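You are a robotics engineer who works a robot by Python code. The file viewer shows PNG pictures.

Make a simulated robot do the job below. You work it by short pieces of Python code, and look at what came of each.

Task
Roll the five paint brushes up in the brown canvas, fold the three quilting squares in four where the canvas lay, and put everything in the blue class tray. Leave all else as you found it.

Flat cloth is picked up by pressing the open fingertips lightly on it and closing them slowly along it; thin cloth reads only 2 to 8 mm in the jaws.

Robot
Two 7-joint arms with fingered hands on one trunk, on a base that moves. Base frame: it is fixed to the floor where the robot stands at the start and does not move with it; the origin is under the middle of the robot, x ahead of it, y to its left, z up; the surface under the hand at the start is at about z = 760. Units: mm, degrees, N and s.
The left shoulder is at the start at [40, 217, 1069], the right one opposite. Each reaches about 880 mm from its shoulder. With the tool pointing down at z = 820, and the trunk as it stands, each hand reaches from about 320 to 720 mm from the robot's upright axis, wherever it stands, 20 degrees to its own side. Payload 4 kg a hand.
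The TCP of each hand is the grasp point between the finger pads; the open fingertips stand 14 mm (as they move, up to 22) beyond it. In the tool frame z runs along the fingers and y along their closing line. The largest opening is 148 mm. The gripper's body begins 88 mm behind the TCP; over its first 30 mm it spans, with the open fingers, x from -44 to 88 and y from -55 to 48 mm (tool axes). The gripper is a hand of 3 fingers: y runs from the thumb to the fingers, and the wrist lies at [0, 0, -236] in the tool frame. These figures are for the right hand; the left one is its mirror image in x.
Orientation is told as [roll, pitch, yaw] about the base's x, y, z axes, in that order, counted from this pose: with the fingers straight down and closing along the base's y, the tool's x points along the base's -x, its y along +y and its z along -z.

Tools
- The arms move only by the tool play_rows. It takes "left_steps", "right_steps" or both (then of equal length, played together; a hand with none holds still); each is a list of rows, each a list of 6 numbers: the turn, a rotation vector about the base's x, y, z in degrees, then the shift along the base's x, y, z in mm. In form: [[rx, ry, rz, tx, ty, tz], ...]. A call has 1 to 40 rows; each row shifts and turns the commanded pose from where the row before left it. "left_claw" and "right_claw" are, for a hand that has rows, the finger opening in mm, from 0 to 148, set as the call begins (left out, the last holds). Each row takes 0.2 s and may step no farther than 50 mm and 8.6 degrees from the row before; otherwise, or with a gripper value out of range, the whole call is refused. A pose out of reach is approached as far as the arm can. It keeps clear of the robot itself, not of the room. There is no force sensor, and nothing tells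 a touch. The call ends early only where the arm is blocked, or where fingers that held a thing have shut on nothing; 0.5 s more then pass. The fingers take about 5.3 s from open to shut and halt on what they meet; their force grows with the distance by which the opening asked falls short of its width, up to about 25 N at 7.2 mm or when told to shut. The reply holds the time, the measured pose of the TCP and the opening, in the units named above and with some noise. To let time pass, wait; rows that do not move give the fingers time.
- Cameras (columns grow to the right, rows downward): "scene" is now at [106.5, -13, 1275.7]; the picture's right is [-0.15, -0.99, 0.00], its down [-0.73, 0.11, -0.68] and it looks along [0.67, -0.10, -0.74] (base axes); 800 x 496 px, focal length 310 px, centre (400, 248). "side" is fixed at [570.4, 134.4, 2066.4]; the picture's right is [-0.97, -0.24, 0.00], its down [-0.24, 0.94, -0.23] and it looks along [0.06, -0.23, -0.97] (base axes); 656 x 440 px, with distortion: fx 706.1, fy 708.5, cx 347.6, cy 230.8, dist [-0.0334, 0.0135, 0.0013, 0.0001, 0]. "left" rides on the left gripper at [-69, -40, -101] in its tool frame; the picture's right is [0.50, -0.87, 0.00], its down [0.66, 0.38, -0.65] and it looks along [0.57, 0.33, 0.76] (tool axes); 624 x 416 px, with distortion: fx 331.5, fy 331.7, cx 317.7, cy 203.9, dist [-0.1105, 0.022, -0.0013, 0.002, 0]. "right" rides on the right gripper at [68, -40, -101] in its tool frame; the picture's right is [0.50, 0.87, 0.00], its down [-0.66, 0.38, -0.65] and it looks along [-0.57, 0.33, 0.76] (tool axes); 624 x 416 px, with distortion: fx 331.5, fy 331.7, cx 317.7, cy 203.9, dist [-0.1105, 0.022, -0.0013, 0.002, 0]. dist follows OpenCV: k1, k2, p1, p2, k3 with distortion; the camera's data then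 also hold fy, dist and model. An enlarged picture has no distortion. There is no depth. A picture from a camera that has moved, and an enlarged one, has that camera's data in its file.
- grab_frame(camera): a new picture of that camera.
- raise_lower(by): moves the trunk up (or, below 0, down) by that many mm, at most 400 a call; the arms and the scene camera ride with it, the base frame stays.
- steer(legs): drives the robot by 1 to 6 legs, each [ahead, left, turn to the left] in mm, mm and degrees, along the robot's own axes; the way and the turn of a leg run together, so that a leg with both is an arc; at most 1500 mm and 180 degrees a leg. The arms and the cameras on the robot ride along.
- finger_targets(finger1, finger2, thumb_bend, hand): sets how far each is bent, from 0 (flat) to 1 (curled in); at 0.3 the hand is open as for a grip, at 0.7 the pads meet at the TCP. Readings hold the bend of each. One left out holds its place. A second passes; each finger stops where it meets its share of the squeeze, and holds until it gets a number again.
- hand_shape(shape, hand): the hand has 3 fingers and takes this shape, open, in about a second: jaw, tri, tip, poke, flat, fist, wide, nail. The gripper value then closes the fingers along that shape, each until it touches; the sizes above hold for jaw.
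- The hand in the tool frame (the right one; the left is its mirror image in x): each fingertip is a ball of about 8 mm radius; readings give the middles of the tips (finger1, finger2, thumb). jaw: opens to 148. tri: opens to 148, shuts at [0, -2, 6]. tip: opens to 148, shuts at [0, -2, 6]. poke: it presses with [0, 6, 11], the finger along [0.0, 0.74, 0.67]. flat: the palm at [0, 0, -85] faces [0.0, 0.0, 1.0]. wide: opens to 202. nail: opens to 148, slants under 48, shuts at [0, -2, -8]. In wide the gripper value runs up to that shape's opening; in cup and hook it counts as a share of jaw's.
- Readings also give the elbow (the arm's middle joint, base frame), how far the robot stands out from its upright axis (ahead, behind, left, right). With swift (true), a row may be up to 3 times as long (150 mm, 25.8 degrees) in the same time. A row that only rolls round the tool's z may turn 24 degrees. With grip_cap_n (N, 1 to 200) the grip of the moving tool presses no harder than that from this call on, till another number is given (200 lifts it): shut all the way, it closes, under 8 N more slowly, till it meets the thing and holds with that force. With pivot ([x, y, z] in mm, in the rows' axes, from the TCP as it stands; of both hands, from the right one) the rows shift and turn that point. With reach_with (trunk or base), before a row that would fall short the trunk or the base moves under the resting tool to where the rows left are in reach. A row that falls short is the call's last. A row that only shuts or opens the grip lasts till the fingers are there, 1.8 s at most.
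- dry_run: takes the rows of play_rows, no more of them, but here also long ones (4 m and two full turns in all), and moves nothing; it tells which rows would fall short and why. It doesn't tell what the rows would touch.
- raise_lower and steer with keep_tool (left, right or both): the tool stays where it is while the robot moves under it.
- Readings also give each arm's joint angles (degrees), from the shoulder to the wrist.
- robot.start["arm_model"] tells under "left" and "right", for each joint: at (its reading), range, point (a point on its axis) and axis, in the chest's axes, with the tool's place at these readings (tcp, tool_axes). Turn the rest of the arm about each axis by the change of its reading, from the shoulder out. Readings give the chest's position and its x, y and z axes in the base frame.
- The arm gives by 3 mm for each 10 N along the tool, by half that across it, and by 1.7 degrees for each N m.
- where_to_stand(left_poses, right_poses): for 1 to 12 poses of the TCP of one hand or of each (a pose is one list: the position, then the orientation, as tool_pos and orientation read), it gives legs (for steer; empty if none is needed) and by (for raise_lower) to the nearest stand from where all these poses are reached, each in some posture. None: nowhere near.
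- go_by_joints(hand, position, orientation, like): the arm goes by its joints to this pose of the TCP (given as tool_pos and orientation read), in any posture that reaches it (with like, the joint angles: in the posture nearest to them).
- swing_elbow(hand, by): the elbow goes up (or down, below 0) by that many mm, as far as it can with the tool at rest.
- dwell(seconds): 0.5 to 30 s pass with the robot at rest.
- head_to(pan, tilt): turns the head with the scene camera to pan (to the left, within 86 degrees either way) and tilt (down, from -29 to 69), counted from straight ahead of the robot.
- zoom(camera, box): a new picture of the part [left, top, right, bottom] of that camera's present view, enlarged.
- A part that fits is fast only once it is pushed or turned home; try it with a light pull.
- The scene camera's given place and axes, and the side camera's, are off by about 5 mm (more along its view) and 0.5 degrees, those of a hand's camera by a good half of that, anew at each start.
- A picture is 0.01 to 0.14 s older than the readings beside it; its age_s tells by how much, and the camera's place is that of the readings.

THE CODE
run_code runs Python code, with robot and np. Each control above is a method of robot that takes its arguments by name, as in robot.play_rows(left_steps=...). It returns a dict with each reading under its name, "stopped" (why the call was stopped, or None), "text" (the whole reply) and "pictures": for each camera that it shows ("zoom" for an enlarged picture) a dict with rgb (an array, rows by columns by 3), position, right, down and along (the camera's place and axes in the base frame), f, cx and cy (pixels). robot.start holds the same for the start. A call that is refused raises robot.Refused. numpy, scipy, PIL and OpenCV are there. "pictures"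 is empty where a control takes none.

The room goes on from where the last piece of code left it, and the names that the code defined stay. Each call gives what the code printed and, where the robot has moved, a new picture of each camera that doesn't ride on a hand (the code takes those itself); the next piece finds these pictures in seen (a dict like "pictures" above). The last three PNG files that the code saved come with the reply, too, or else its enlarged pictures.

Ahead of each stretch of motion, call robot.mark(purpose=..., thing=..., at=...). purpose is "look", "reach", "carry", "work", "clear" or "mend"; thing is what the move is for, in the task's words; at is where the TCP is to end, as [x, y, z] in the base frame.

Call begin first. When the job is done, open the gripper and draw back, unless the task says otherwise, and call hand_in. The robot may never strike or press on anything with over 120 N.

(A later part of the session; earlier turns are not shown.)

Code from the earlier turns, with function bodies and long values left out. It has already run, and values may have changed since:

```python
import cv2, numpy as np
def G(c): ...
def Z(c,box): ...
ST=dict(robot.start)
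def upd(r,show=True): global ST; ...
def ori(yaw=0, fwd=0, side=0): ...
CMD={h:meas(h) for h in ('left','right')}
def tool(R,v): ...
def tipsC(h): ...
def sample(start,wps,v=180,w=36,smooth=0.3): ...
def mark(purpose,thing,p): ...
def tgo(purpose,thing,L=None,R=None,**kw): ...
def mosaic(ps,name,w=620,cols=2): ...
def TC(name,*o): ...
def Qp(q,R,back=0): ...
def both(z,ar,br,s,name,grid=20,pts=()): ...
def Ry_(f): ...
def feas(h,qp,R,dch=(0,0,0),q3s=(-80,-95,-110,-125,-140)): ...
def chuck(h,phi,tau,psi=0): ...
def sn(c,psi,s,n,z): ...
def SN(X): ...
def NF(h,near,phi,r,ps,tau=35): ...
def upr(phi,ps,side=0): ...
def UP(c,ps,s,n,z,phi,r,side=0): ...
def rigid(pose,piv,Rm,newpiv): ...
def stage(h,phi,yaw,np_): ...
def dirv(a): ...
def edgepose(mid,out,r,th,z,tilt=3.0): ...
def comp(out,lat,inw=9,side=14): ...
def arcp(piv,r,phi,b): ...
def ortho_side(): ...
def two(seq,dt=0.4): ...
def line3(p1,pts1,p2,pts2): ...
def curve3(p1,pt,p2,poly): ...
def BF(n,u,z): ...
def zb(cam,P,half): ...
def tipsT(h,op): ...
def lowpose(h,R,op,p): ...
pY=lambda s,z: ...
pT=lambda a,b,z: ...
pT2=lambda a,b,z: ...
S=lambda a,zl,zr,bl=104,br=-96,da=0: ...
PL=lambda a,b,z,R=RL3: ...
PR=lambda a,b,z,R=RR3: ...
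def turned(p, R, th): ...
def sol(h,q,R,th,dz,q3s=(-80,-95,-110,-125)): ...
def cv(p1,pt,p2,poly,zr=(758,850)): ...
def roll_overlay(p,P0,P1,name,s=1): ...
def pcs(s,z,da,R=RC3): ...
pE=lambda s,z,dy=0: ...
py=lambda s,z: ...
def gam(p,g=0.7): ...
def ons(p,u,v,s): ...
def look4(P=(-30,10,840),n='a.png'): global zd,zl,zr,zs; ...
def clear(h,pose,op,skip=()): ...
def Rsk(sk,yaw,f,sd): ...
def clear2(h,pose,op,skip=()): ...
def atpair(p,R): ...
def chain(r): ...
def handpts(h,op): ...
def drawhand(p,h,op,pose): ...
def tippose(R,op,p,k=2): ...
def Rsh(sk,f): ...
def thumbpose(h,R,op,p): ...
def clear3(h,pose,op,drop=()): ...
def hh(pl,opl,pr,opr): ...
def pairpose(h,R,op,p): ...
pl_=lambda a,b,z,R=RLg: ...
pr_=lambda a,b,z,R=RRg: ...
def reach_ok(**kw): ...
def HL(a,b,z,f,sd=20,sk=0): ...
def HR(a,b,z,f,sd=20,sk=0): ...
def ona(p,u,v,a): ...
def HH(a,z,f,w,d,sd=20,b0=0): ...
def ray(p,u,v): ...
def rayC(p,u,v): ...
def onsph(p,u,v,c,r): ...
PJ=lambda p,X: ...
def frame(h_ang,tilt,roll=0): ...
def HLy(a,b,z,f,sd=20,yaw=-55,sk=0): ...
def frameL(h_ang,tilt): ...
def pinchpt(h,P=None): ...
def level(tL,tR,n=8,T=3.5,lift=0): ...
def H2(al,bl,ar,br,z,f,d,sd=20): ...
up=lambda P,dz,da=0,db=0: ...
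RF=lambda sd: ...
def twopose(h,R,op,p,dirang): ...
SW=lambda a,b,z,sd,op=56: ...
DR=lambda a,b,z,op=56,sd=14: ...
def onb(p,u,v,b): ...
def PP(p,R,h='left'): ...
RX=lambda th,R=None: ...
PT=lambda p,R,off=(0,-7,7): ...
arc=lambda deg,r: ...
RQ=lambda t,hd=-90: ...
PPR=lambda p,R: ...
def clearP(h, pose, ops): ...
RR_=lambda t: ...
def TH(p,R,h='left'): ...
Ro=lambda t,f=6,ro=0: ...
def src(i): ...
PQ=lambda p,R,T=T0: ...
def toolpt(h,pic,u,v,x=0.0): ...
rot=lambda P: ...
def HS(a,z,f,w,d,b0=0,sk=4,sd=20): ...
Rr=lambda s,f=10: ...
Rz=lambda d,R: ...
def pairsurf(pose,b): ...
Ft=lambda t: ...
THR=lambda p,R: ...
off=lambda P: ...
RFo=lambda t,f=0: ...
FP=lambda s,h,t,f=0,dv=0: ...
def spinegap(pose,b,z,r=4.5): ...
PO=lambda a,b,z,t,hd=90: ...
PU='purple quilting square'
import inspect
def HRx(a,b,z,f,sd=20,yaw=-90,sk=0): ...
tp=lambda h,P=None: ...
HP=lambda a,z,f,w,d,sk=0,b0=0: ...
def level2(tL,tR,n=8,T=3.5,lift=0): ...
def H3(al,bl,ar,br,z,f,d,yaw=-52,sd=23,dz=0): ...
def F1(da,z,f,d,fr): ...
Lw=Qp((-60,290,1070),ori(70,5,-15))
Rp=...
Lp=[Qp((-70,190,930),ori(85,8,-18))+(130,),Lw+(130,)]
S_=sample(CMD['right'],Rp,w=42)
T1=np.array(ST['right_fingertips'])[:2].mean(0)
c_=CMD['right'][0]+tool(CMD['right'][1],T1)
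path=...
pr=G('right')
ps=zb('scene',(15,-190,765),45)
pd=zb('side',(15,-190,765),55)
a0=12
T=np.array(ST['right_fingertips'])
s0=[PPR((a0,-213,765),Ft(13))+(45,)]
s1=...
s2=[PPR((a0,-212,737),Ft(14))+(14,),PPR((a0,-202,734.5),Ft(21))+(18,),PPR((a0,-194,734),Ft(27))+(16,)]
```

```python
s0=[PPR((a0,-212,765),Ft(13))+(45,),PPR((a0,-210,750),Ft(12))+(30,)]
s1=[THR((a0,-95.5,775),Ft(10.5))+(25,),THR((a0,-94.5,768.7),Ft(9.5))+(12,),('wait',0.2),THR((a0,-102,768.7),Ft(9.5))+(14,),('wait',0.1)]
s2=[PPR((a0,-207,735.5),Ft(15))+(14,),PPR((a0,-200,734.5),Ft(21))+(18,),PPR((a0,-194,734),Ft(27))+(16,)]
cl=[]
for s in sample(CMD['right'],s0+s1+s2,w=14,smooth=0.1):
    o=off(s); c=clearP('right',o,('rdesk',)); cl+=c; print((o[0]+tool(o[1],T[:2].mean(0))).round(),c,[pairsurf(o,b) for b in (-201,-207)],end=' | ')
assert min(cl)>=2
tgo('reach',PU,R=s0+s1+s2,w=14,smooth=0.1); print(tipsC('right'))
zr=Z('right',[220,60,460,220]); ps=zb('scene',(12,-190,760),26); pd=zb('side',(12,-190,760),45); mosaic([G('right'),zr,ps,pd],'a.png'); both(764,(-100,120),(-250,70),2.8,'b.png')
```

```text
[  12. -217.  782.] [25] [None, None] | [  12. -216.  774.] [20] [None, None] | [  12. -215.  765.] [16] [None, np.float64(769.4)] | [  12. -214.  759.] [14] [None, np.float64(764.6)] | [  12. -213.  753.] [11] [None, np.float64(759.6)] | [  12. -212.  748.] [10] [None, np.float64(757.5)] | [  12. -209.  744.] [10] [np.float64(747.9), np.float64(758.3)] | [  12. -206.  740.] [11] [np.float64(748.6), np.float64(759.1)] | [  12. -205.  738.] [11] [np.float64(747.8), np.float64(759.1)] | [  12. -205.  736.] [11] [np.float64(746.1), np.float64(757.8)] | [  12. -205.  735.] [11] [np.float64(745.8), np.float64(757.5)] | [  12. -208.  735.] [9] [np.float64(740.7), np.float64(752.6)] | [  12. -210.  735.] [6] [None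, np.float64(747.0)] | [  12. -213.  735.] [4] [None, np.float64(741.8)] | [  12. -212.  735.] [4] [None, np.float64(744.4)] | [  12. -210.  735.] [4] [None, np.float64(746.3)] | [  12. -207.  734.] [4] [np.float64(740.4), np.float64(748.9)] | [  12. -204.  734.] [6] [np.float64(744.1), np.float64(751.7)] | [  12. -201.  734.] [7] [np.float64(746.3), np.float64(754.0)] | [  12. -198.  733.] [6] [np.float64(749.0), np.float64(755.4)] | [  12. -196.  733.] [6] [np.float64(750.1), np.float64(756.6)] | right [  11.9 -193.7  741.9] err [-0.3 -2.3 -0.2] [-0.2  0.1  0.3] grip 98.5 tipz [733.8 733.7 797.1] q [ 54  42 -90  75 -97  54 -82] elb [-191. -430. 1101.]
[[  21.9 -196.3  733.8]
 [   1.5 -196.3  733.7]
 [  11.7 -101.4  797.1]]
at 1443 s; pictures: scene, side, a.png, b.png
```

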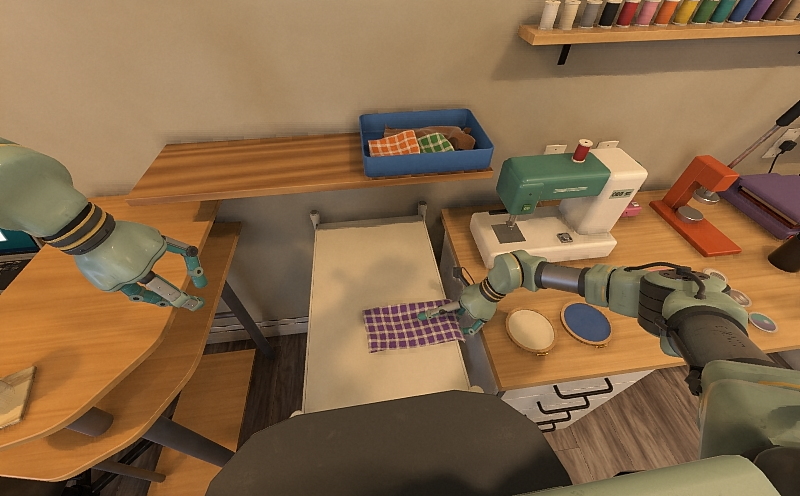

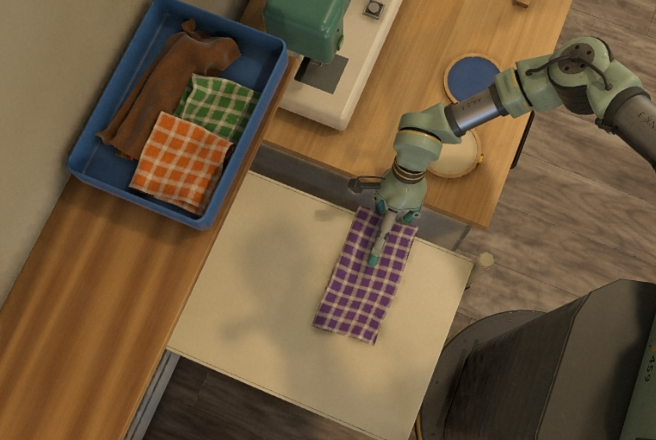

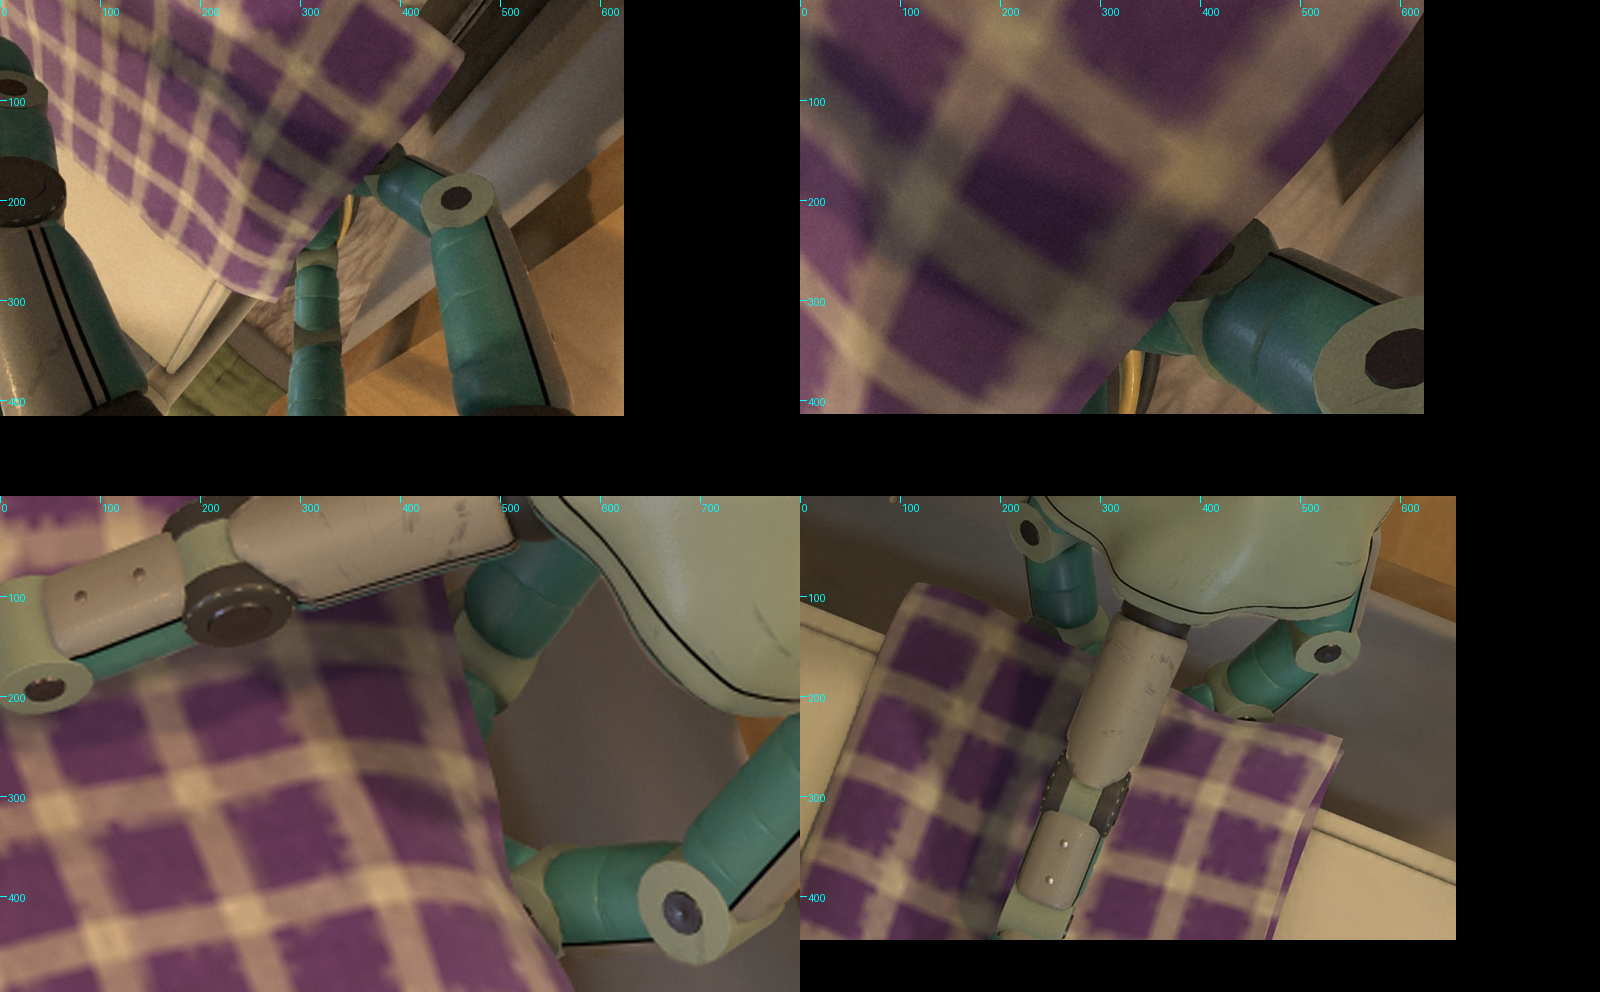

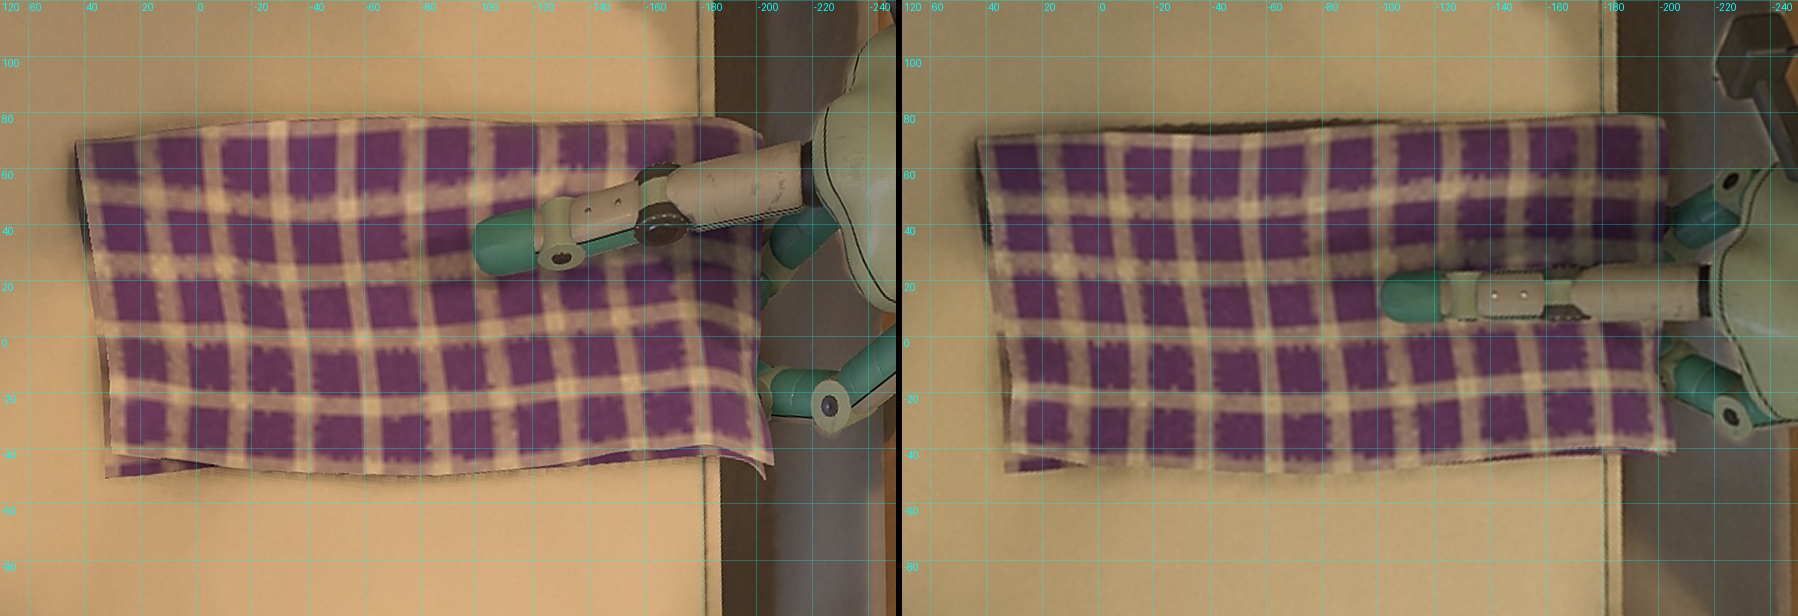

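```python
seq=[PPR((a0,-194,747),Ft(33))+(18,),PPR((a0,-194.3,760),Ft(41))+(18,),PPR((a0,-193.5,772),Ft(47))+(18,)]
print([clearP('right',off(s),('rdesk','cart')) for s in seq])
tgo('reach',PU,R=seq,w=14,smooth=0.2); print(tipsC('right'))
zr=Z('right',[220,60,460,260]); ps=zb('scene',(12,-190,770),26); pd=zb('side',(12,-190,770),45); mosaic([G('right'),zr,ps,pd],'a.png')
```

```text
[[7, 2], [8, 2], [13, 7]]
right [  11.5 -196.3  779.5] err [-0.7 -2.4 -1. ] [-0.1 -0.   0.2] grip 98.5 tipz [771.  771.2 863.1] q [  46   45  -76   67  -74   62 -113] elb [-220. -446. 1084.]
[[  21.5 -196.   771. ]
 [   1.5 -195.7  771.2]
 [  10.8 -129.2  863.1]]
at 1446 s; pictures: scene, side, a.png
```

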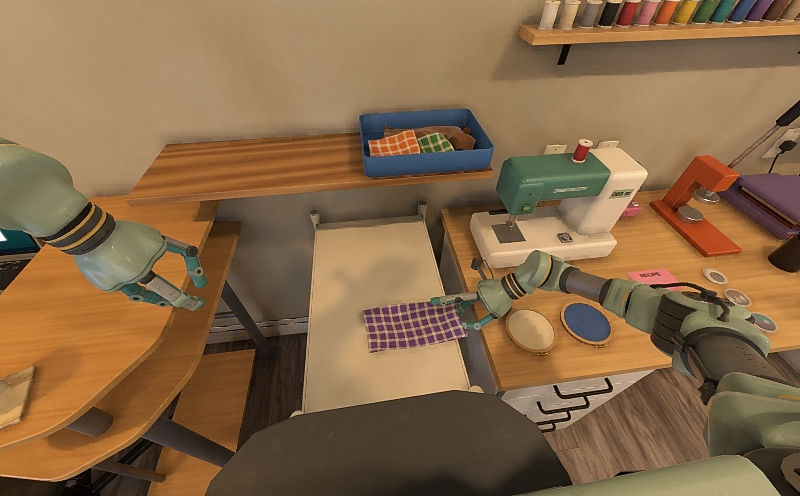

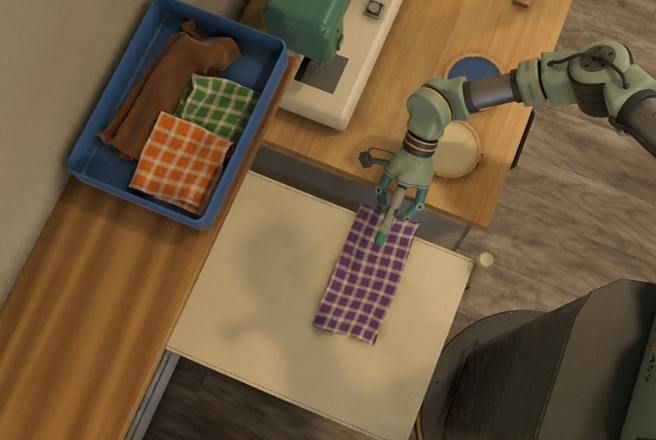

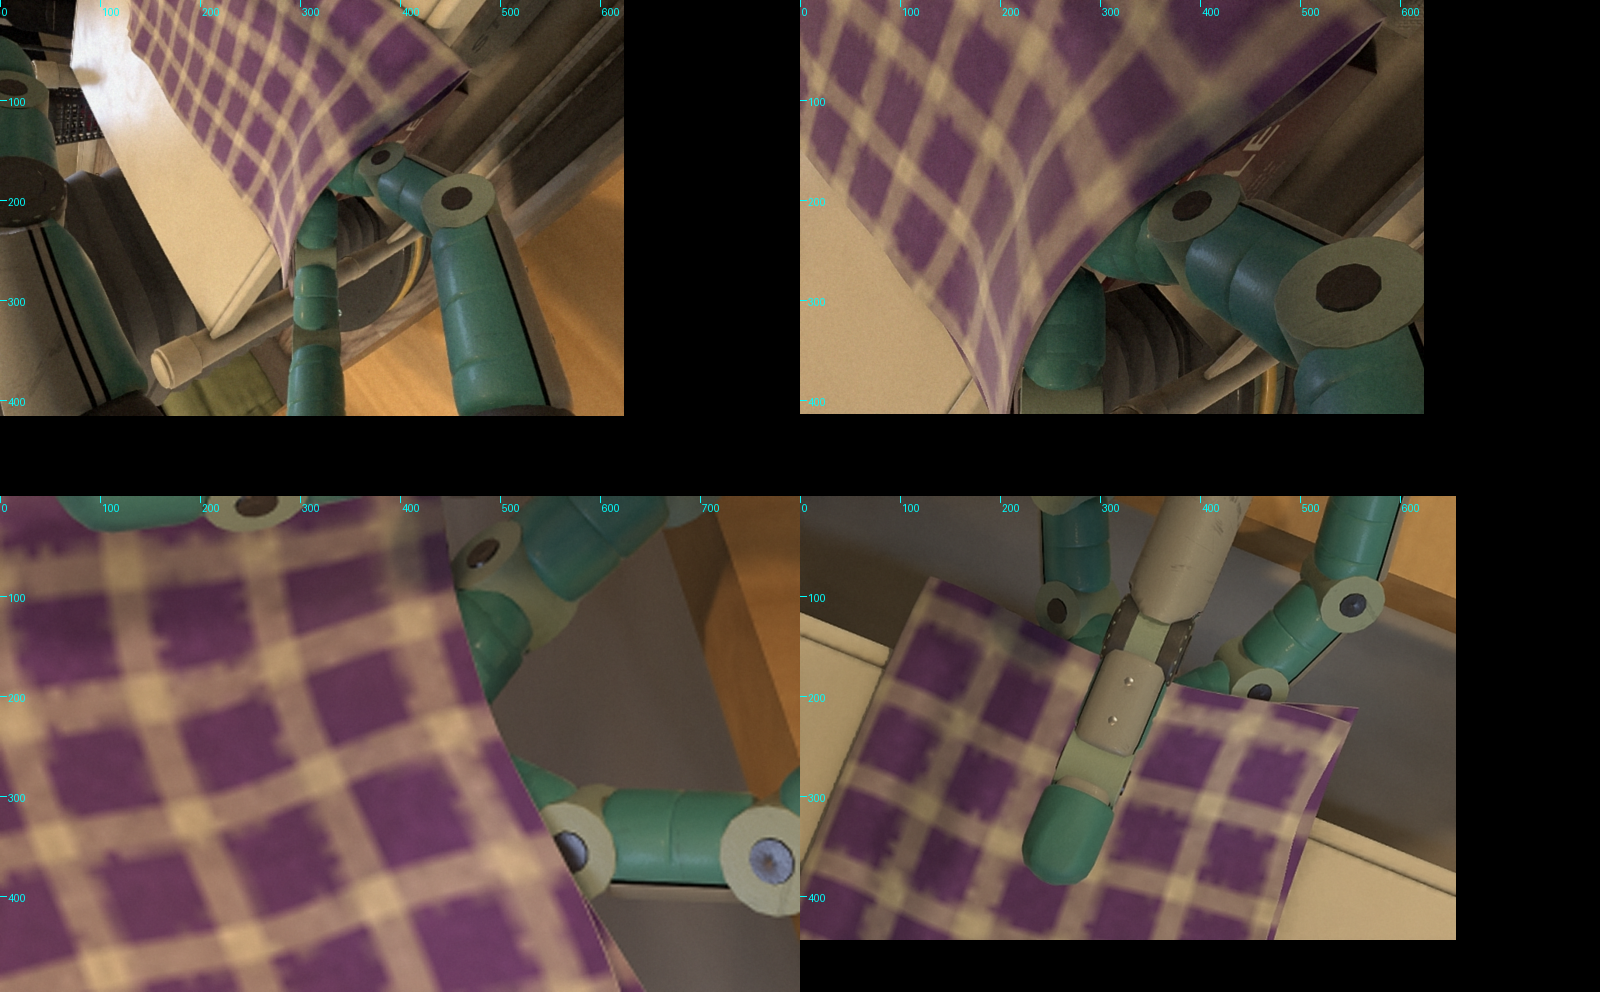

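```python
mark('reach',PU,CMD['right'][0])
upd(robot.finger_targets(thumb_bend=0.6,hand='right'),False); print(ST['right_fingertips'])
tgo('reach',PU,R=[up(CMD['right'],0,0,1.5)+(4,),('wait',1.6)],rc=0,grip_cap_n=9)
print(ST['right_fingertips'])
zr=Z('right',[230,100,420,230]); ps=zb('scene',(12,-190,775),30); mosaic([G('right'),zr,ps,zb('side',(12,-190,770),45)],'a.png'); both(764,(-100,120),(-250,70),2.8,'b.png')
```

```text
[[10.0, 6.0, 6.0], [-10.0, 5.6, 6.1], [0.3, -70.1, 8.3]]
right [  11.5 -194.4  780.1] err [-0.7 -2.  -0.4] [-0.  -0.   0.2] grip 0.0 tipz [773.3 771.9 783.8] q [  46   45  -76   67  -74   62 -113] elb [-220. -446. 1084.]
[[5.1, 1.9, 7.9], [-4.8, 2.5, 9.4], [0.3, -11.4, 6.8]]
at 1452 s; pictures: scene, side, a.png, b.png
```

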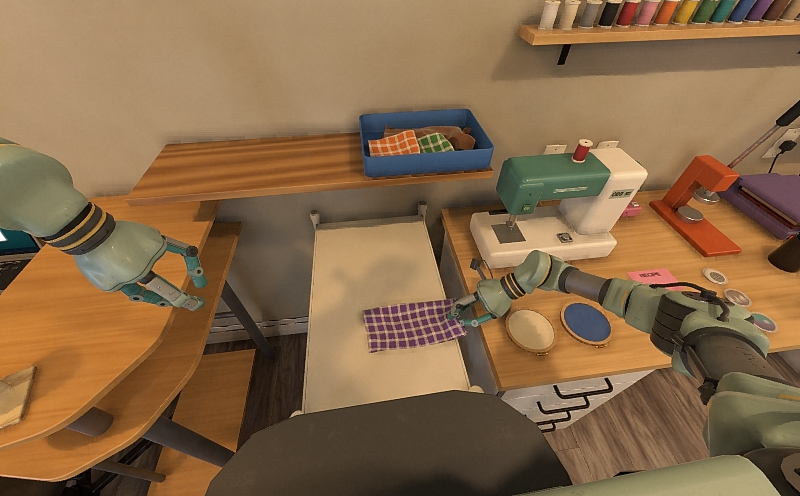

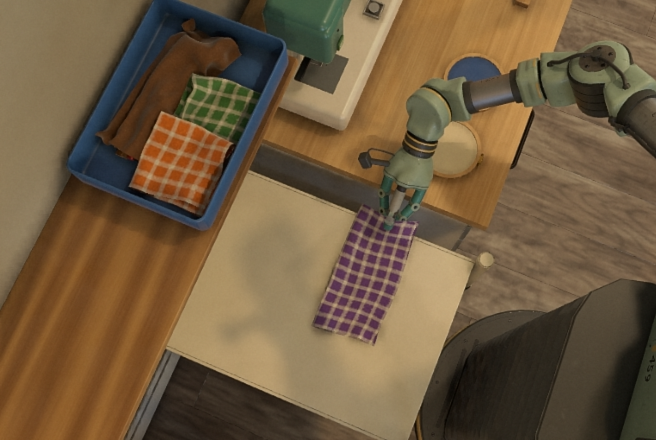

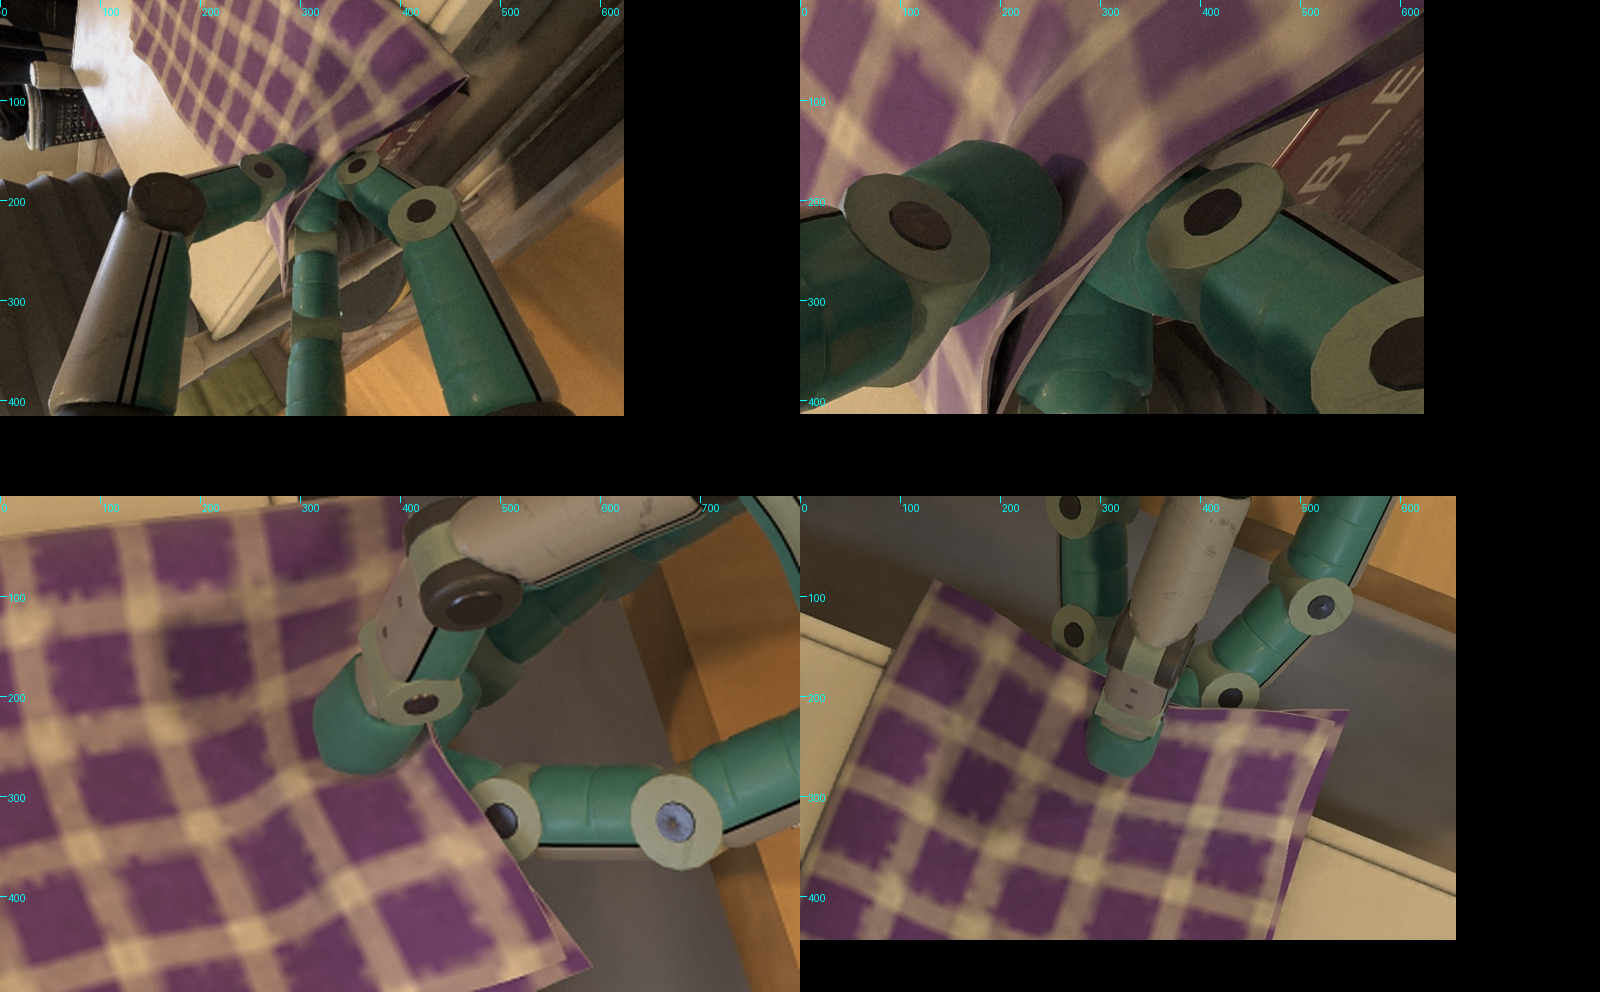

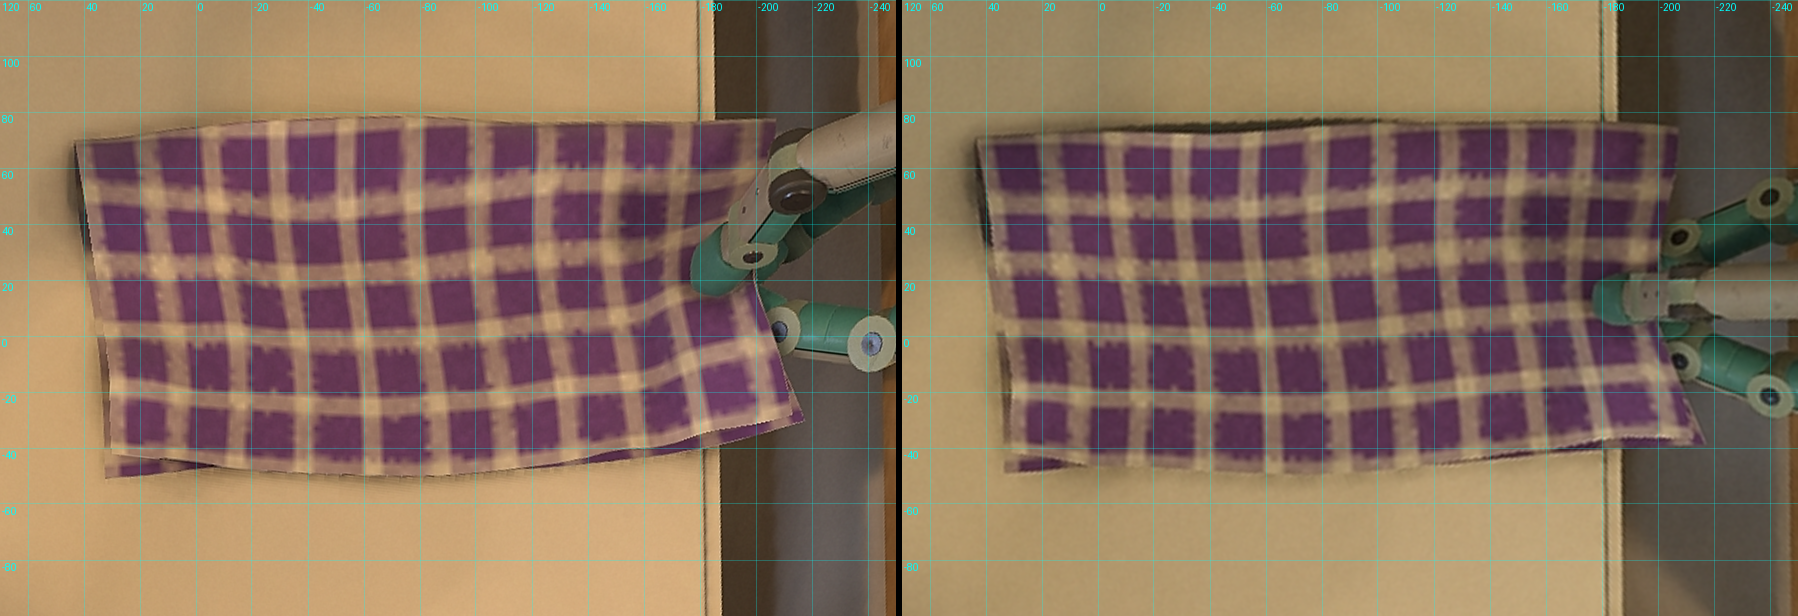

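```python
oR=np.array([0,-4.6,7.7]); hd=91.2; c0=np.array([10.0,-82.8,765]); uu=dirv(hd)
print(CMD['right'][0]+tool(CMD['right'][1],oR))
arc1=[FP(-94,40,38,0)+(50,),FP(-72,69,26,1)+(65,),FP(-42,87,14,2)+(75,),FP(0,95,0,4)+(80,),FP(45,85,-16,6)+(80,),FP(72,65,-25,8)+(70,)]
arc2=[FP(87,41,-29,8)+(45,),FP(93,19,-30,8)+(35,)]
out=[FP(95,21,-29,8)+(6,),FP(112,21,-24,8)+(35,),FP(140,24,-15,8)+(55,),FP(146,60,-4,8)+(70,)]
print(reach_ok(R=arc1+arc2+out,w=30),[hh(CMD['left'],27,p[:2],0) for p in arc1+arc2+out])
tgo('work',PU,R=arc1,smooth=0.4,grip_cap_n=9,w=30)
both(766,(-90,110),(-140,80),4,'a.png'); mosaic([zb('scene',(15,-30,800),55),G('left'),G('right'),zb('side',(15,-30,790),70)],'b.png')
```

```text
[  12.2 -183.6  778.6]
True [487, 446, 392, 305, 197, 144, 131, 138, 136, 129, 123, 146]
right [  6.5 -12.3 838.5] err [-0.8 -0.6 -0.3] [ 0.1  0.1 -0.1] grip 0.0 tipz [832.9 830.4 826.5] q [  80   -4 -120   75 -134  101  -33] elb [ -80. -150. 1195.]
at 1460 s; pictures: scene, side, a.png, b.png
```

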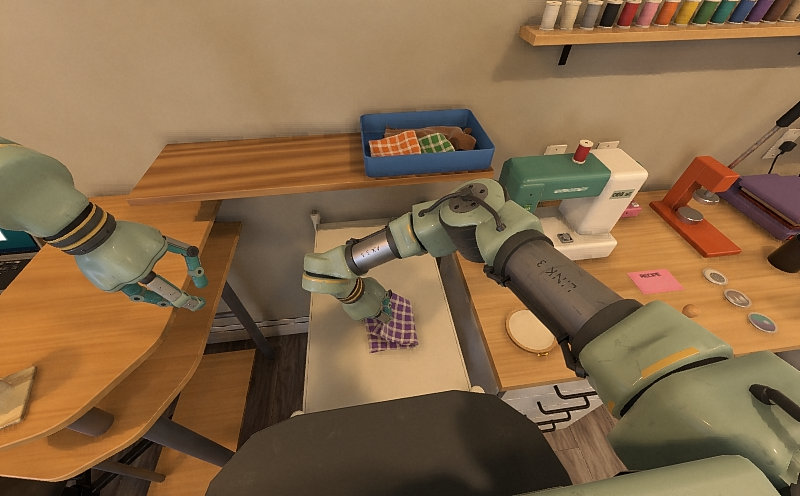

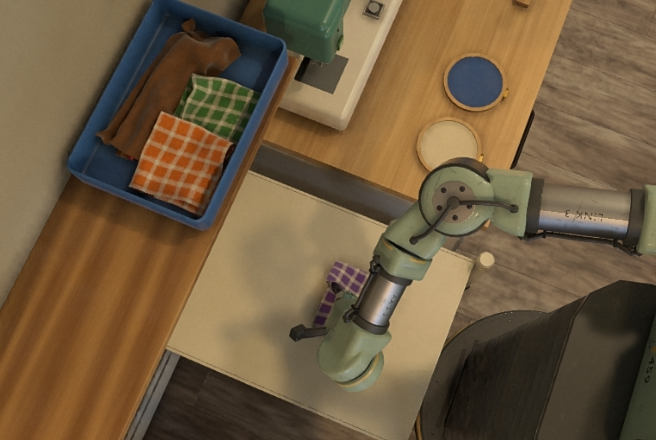

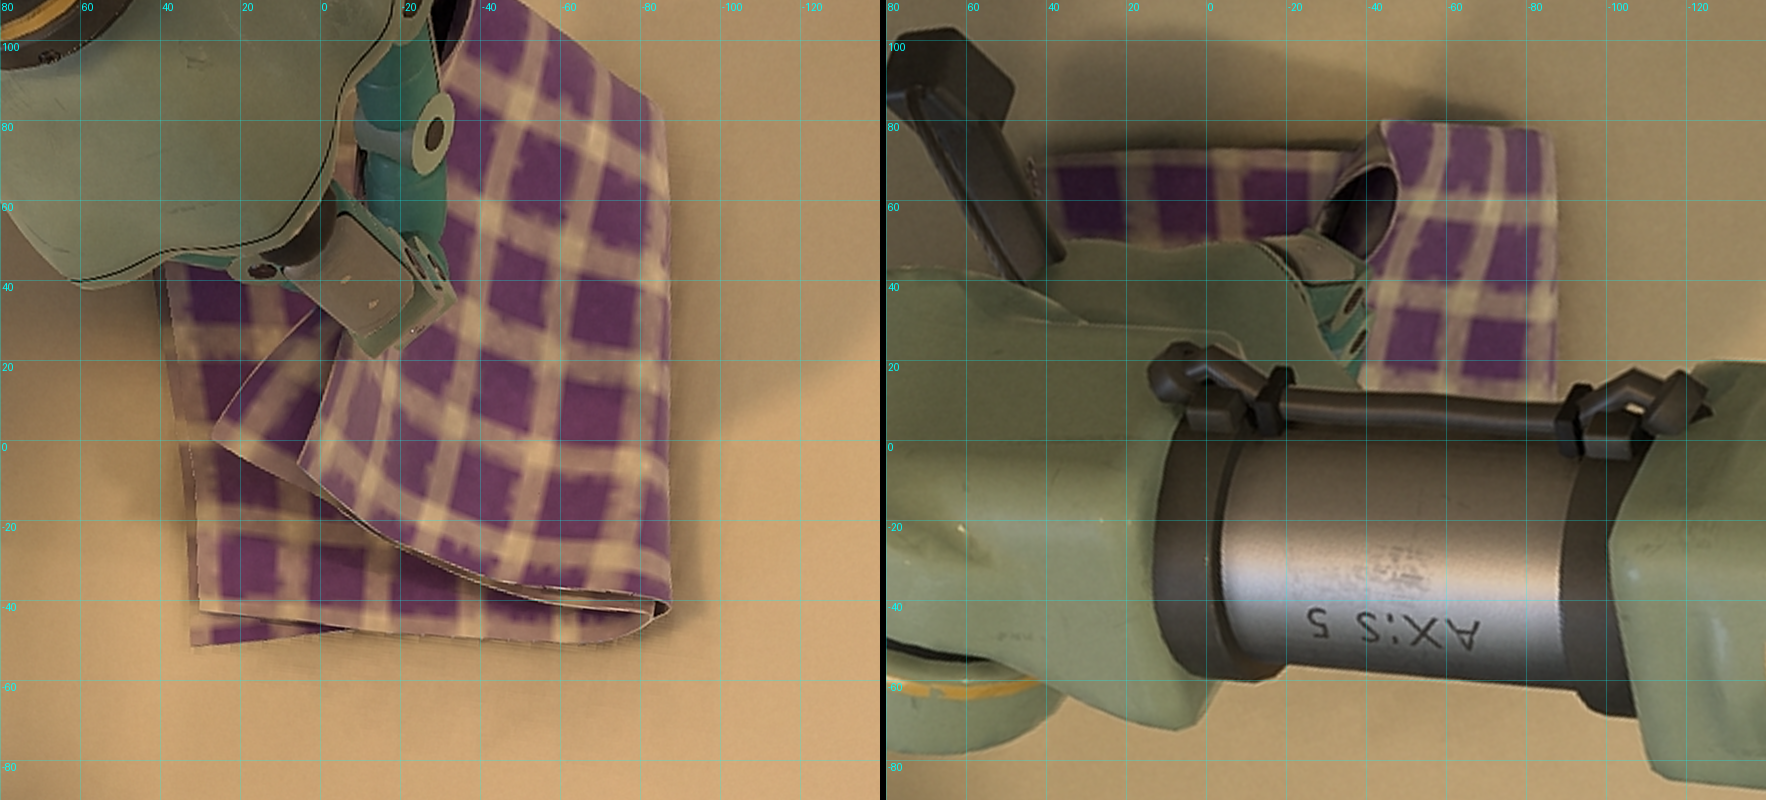

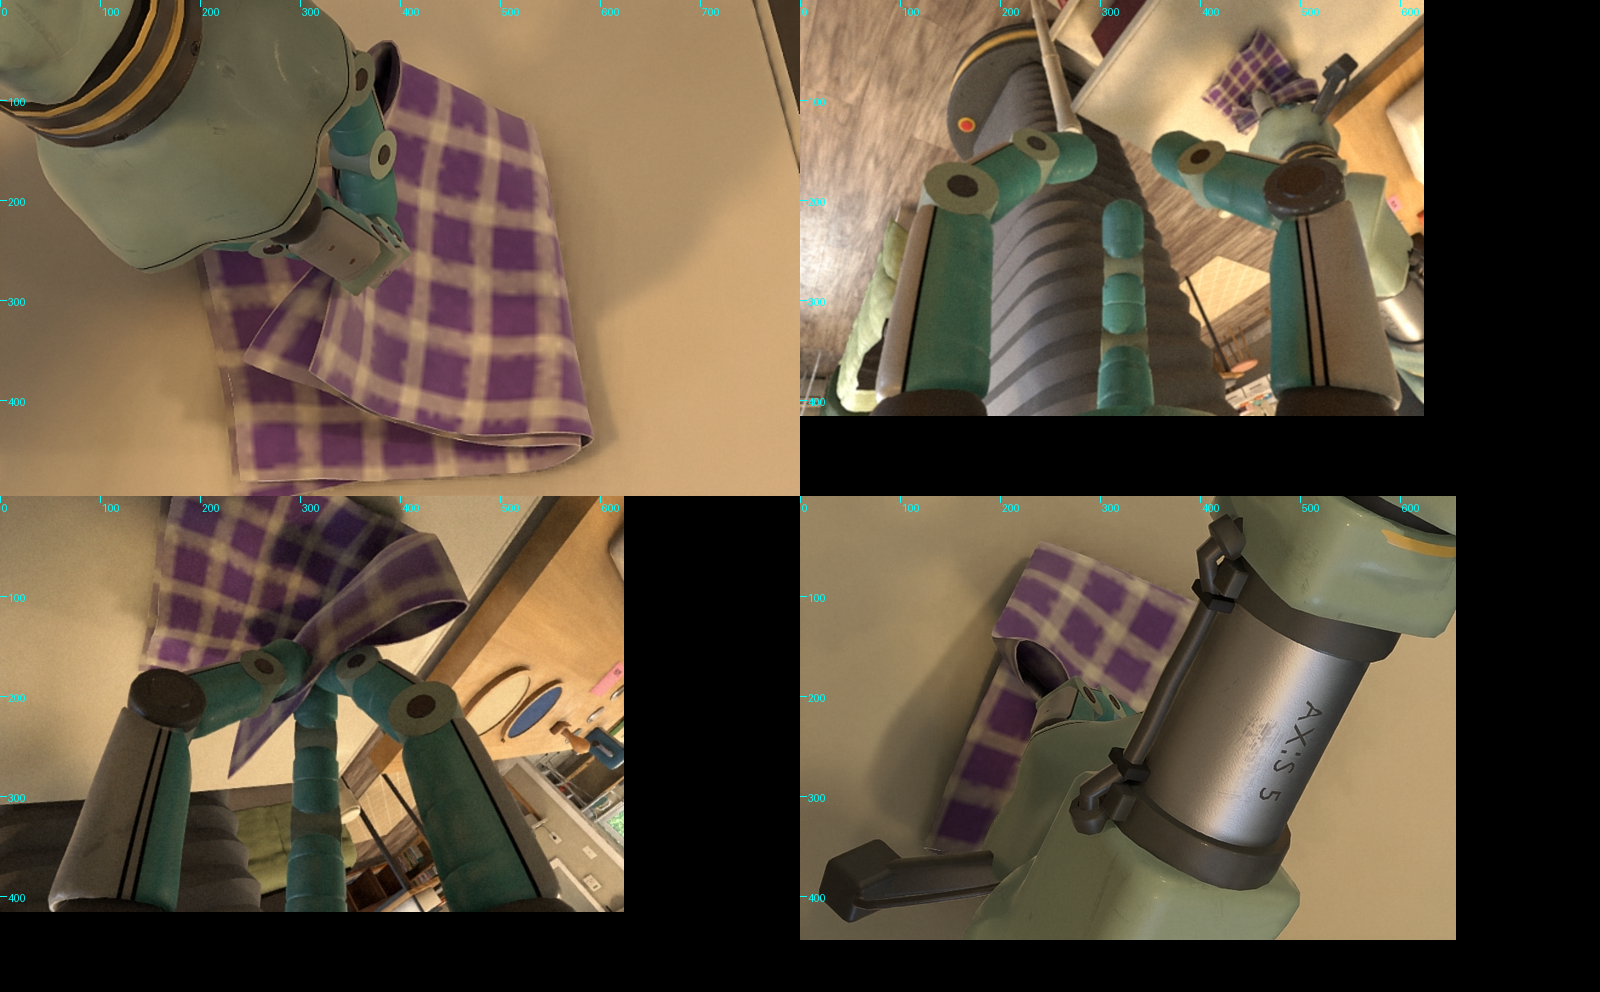

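```python
arc2=[FP(88,41,-30,8)+(45,),FP(95,19,-32,8)+(35,)]
tgo('work',PU,R=arc2,smooth=0.3,grip_cap_n=9,w=30)
both(766,(-90,110),(-140,80),4,'a.png'); mosaic([zb('scene',(15,-30,790),55),Z('left',[380,10,560,130]),G('right'),zb('side',(15,-30,790),70)],'b.png')
```

```text
right [  6.3  10.4 792.3] err [-0.4 -1.9 -0.6] [-0.  -0.1 -0. ] grip 0.0 tipz [787.4 784.9 779.4] q [  72  -16 -126   54 -133  103  -40] elb [-114.  -82. 1150.]
at 1462 s; pictures: scene, side, a.png, b.png
```

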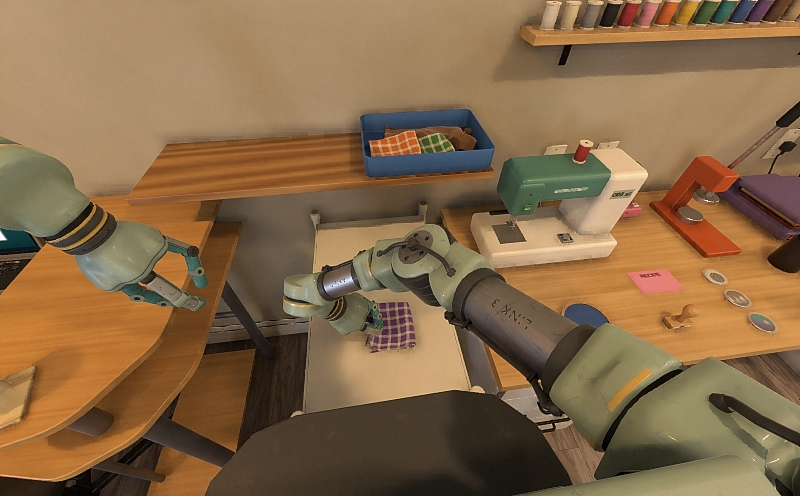

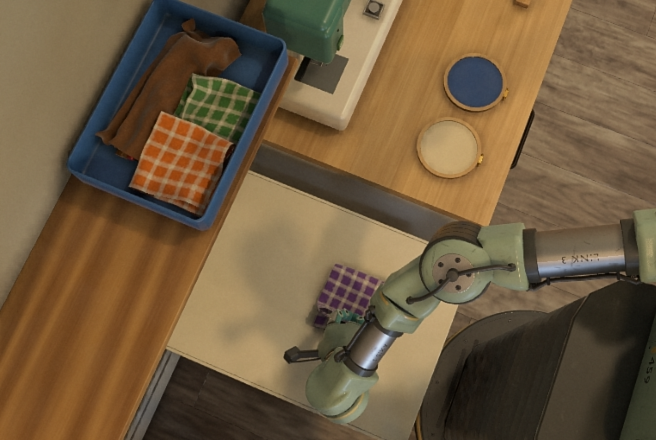

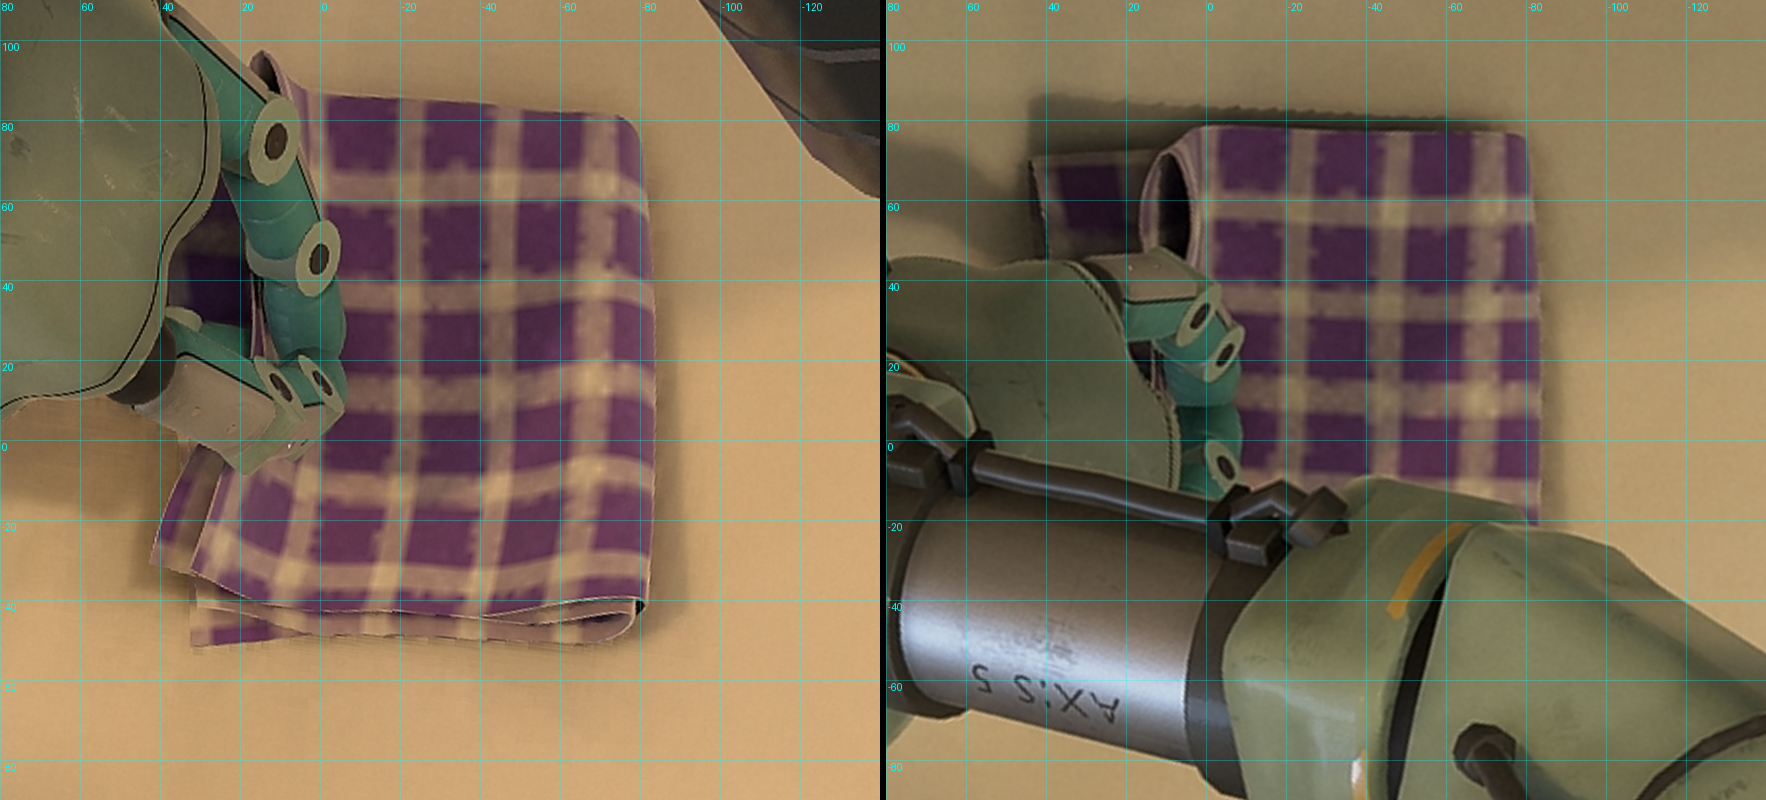

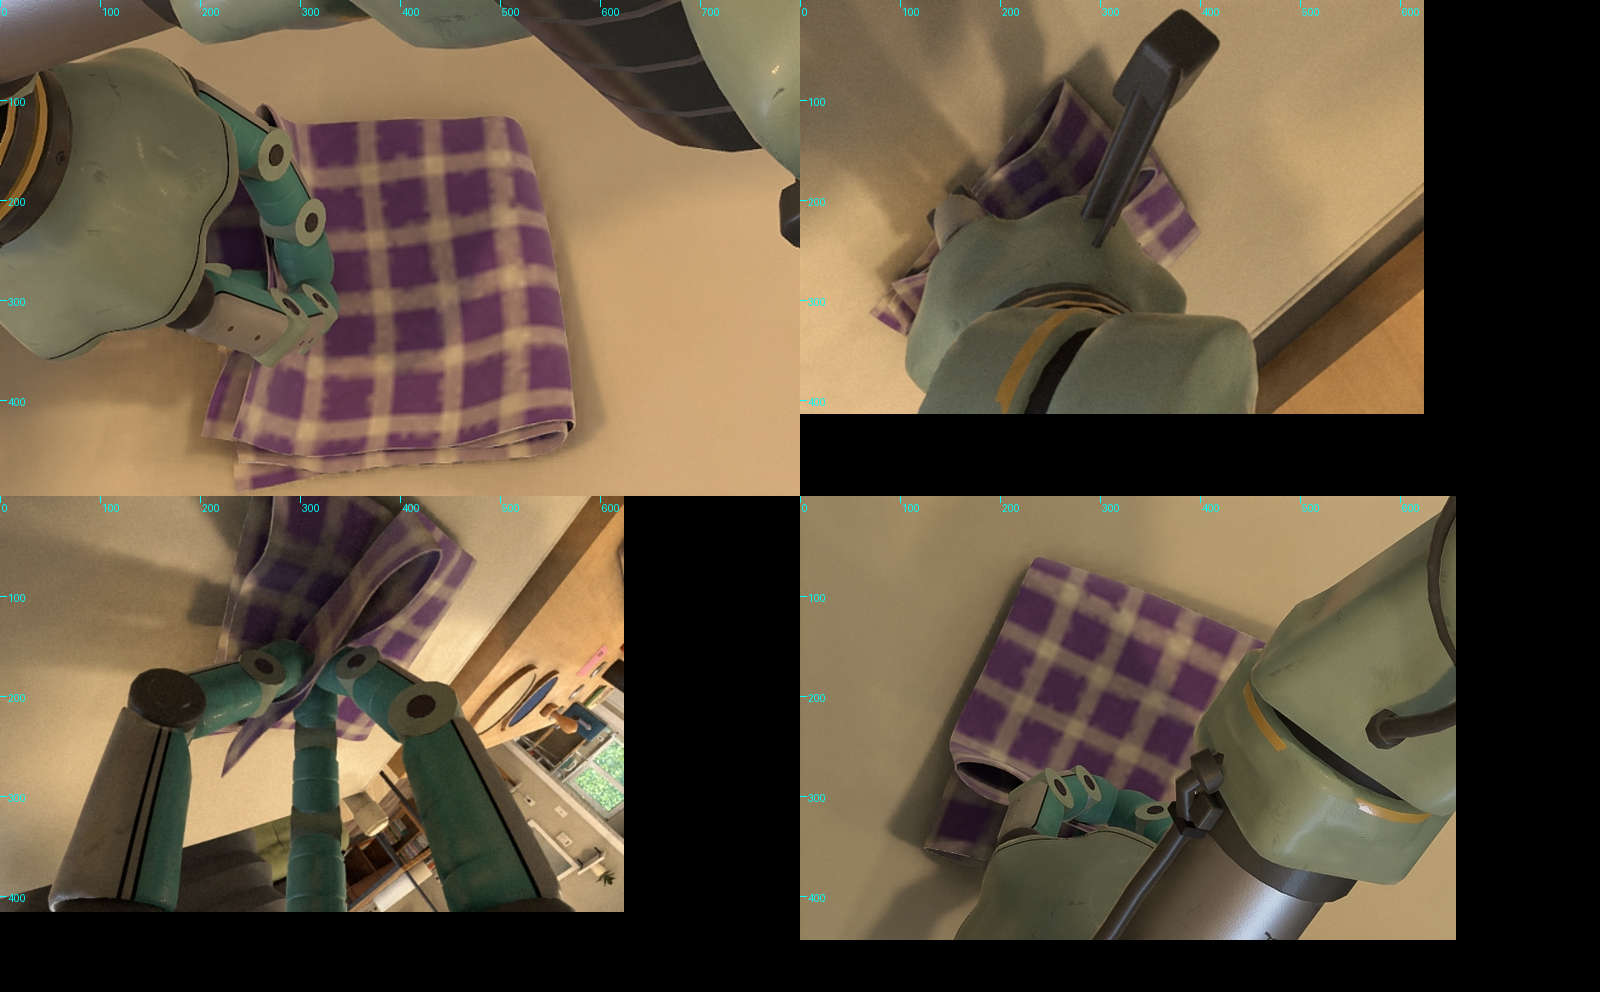

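```python
out=[FP(96,21,-31,8)+(6,),FP(113,21,-25,8)+(35,),FP(141,24,-15,8)+(55,),FP(146,60,-4,6)+(70,)]
tgo('clear',PU,R=out,rc=24,smooth=0.25,w=22)
both(766,(-90,110),(-140,80),4,'a.png'); mosaic([zb('scene',(15,-20,775),50),Z('left',[380,10,560,130]),G('right'),zb('side',(15,-20,775),65)],'b.png')
```

```text
right [  5.9  57.6 832.9] err [-0.3 -1.5 -0.1] [-0.2  0.2 -0.1] grip 25.0 tipz [830.3 825.7 825.1] q [  76    1 -109   78 -132   86  -30] elb [ -82. -180. 1174.]
at 1465 s; pictures: scene, side, a.png, b.png
```

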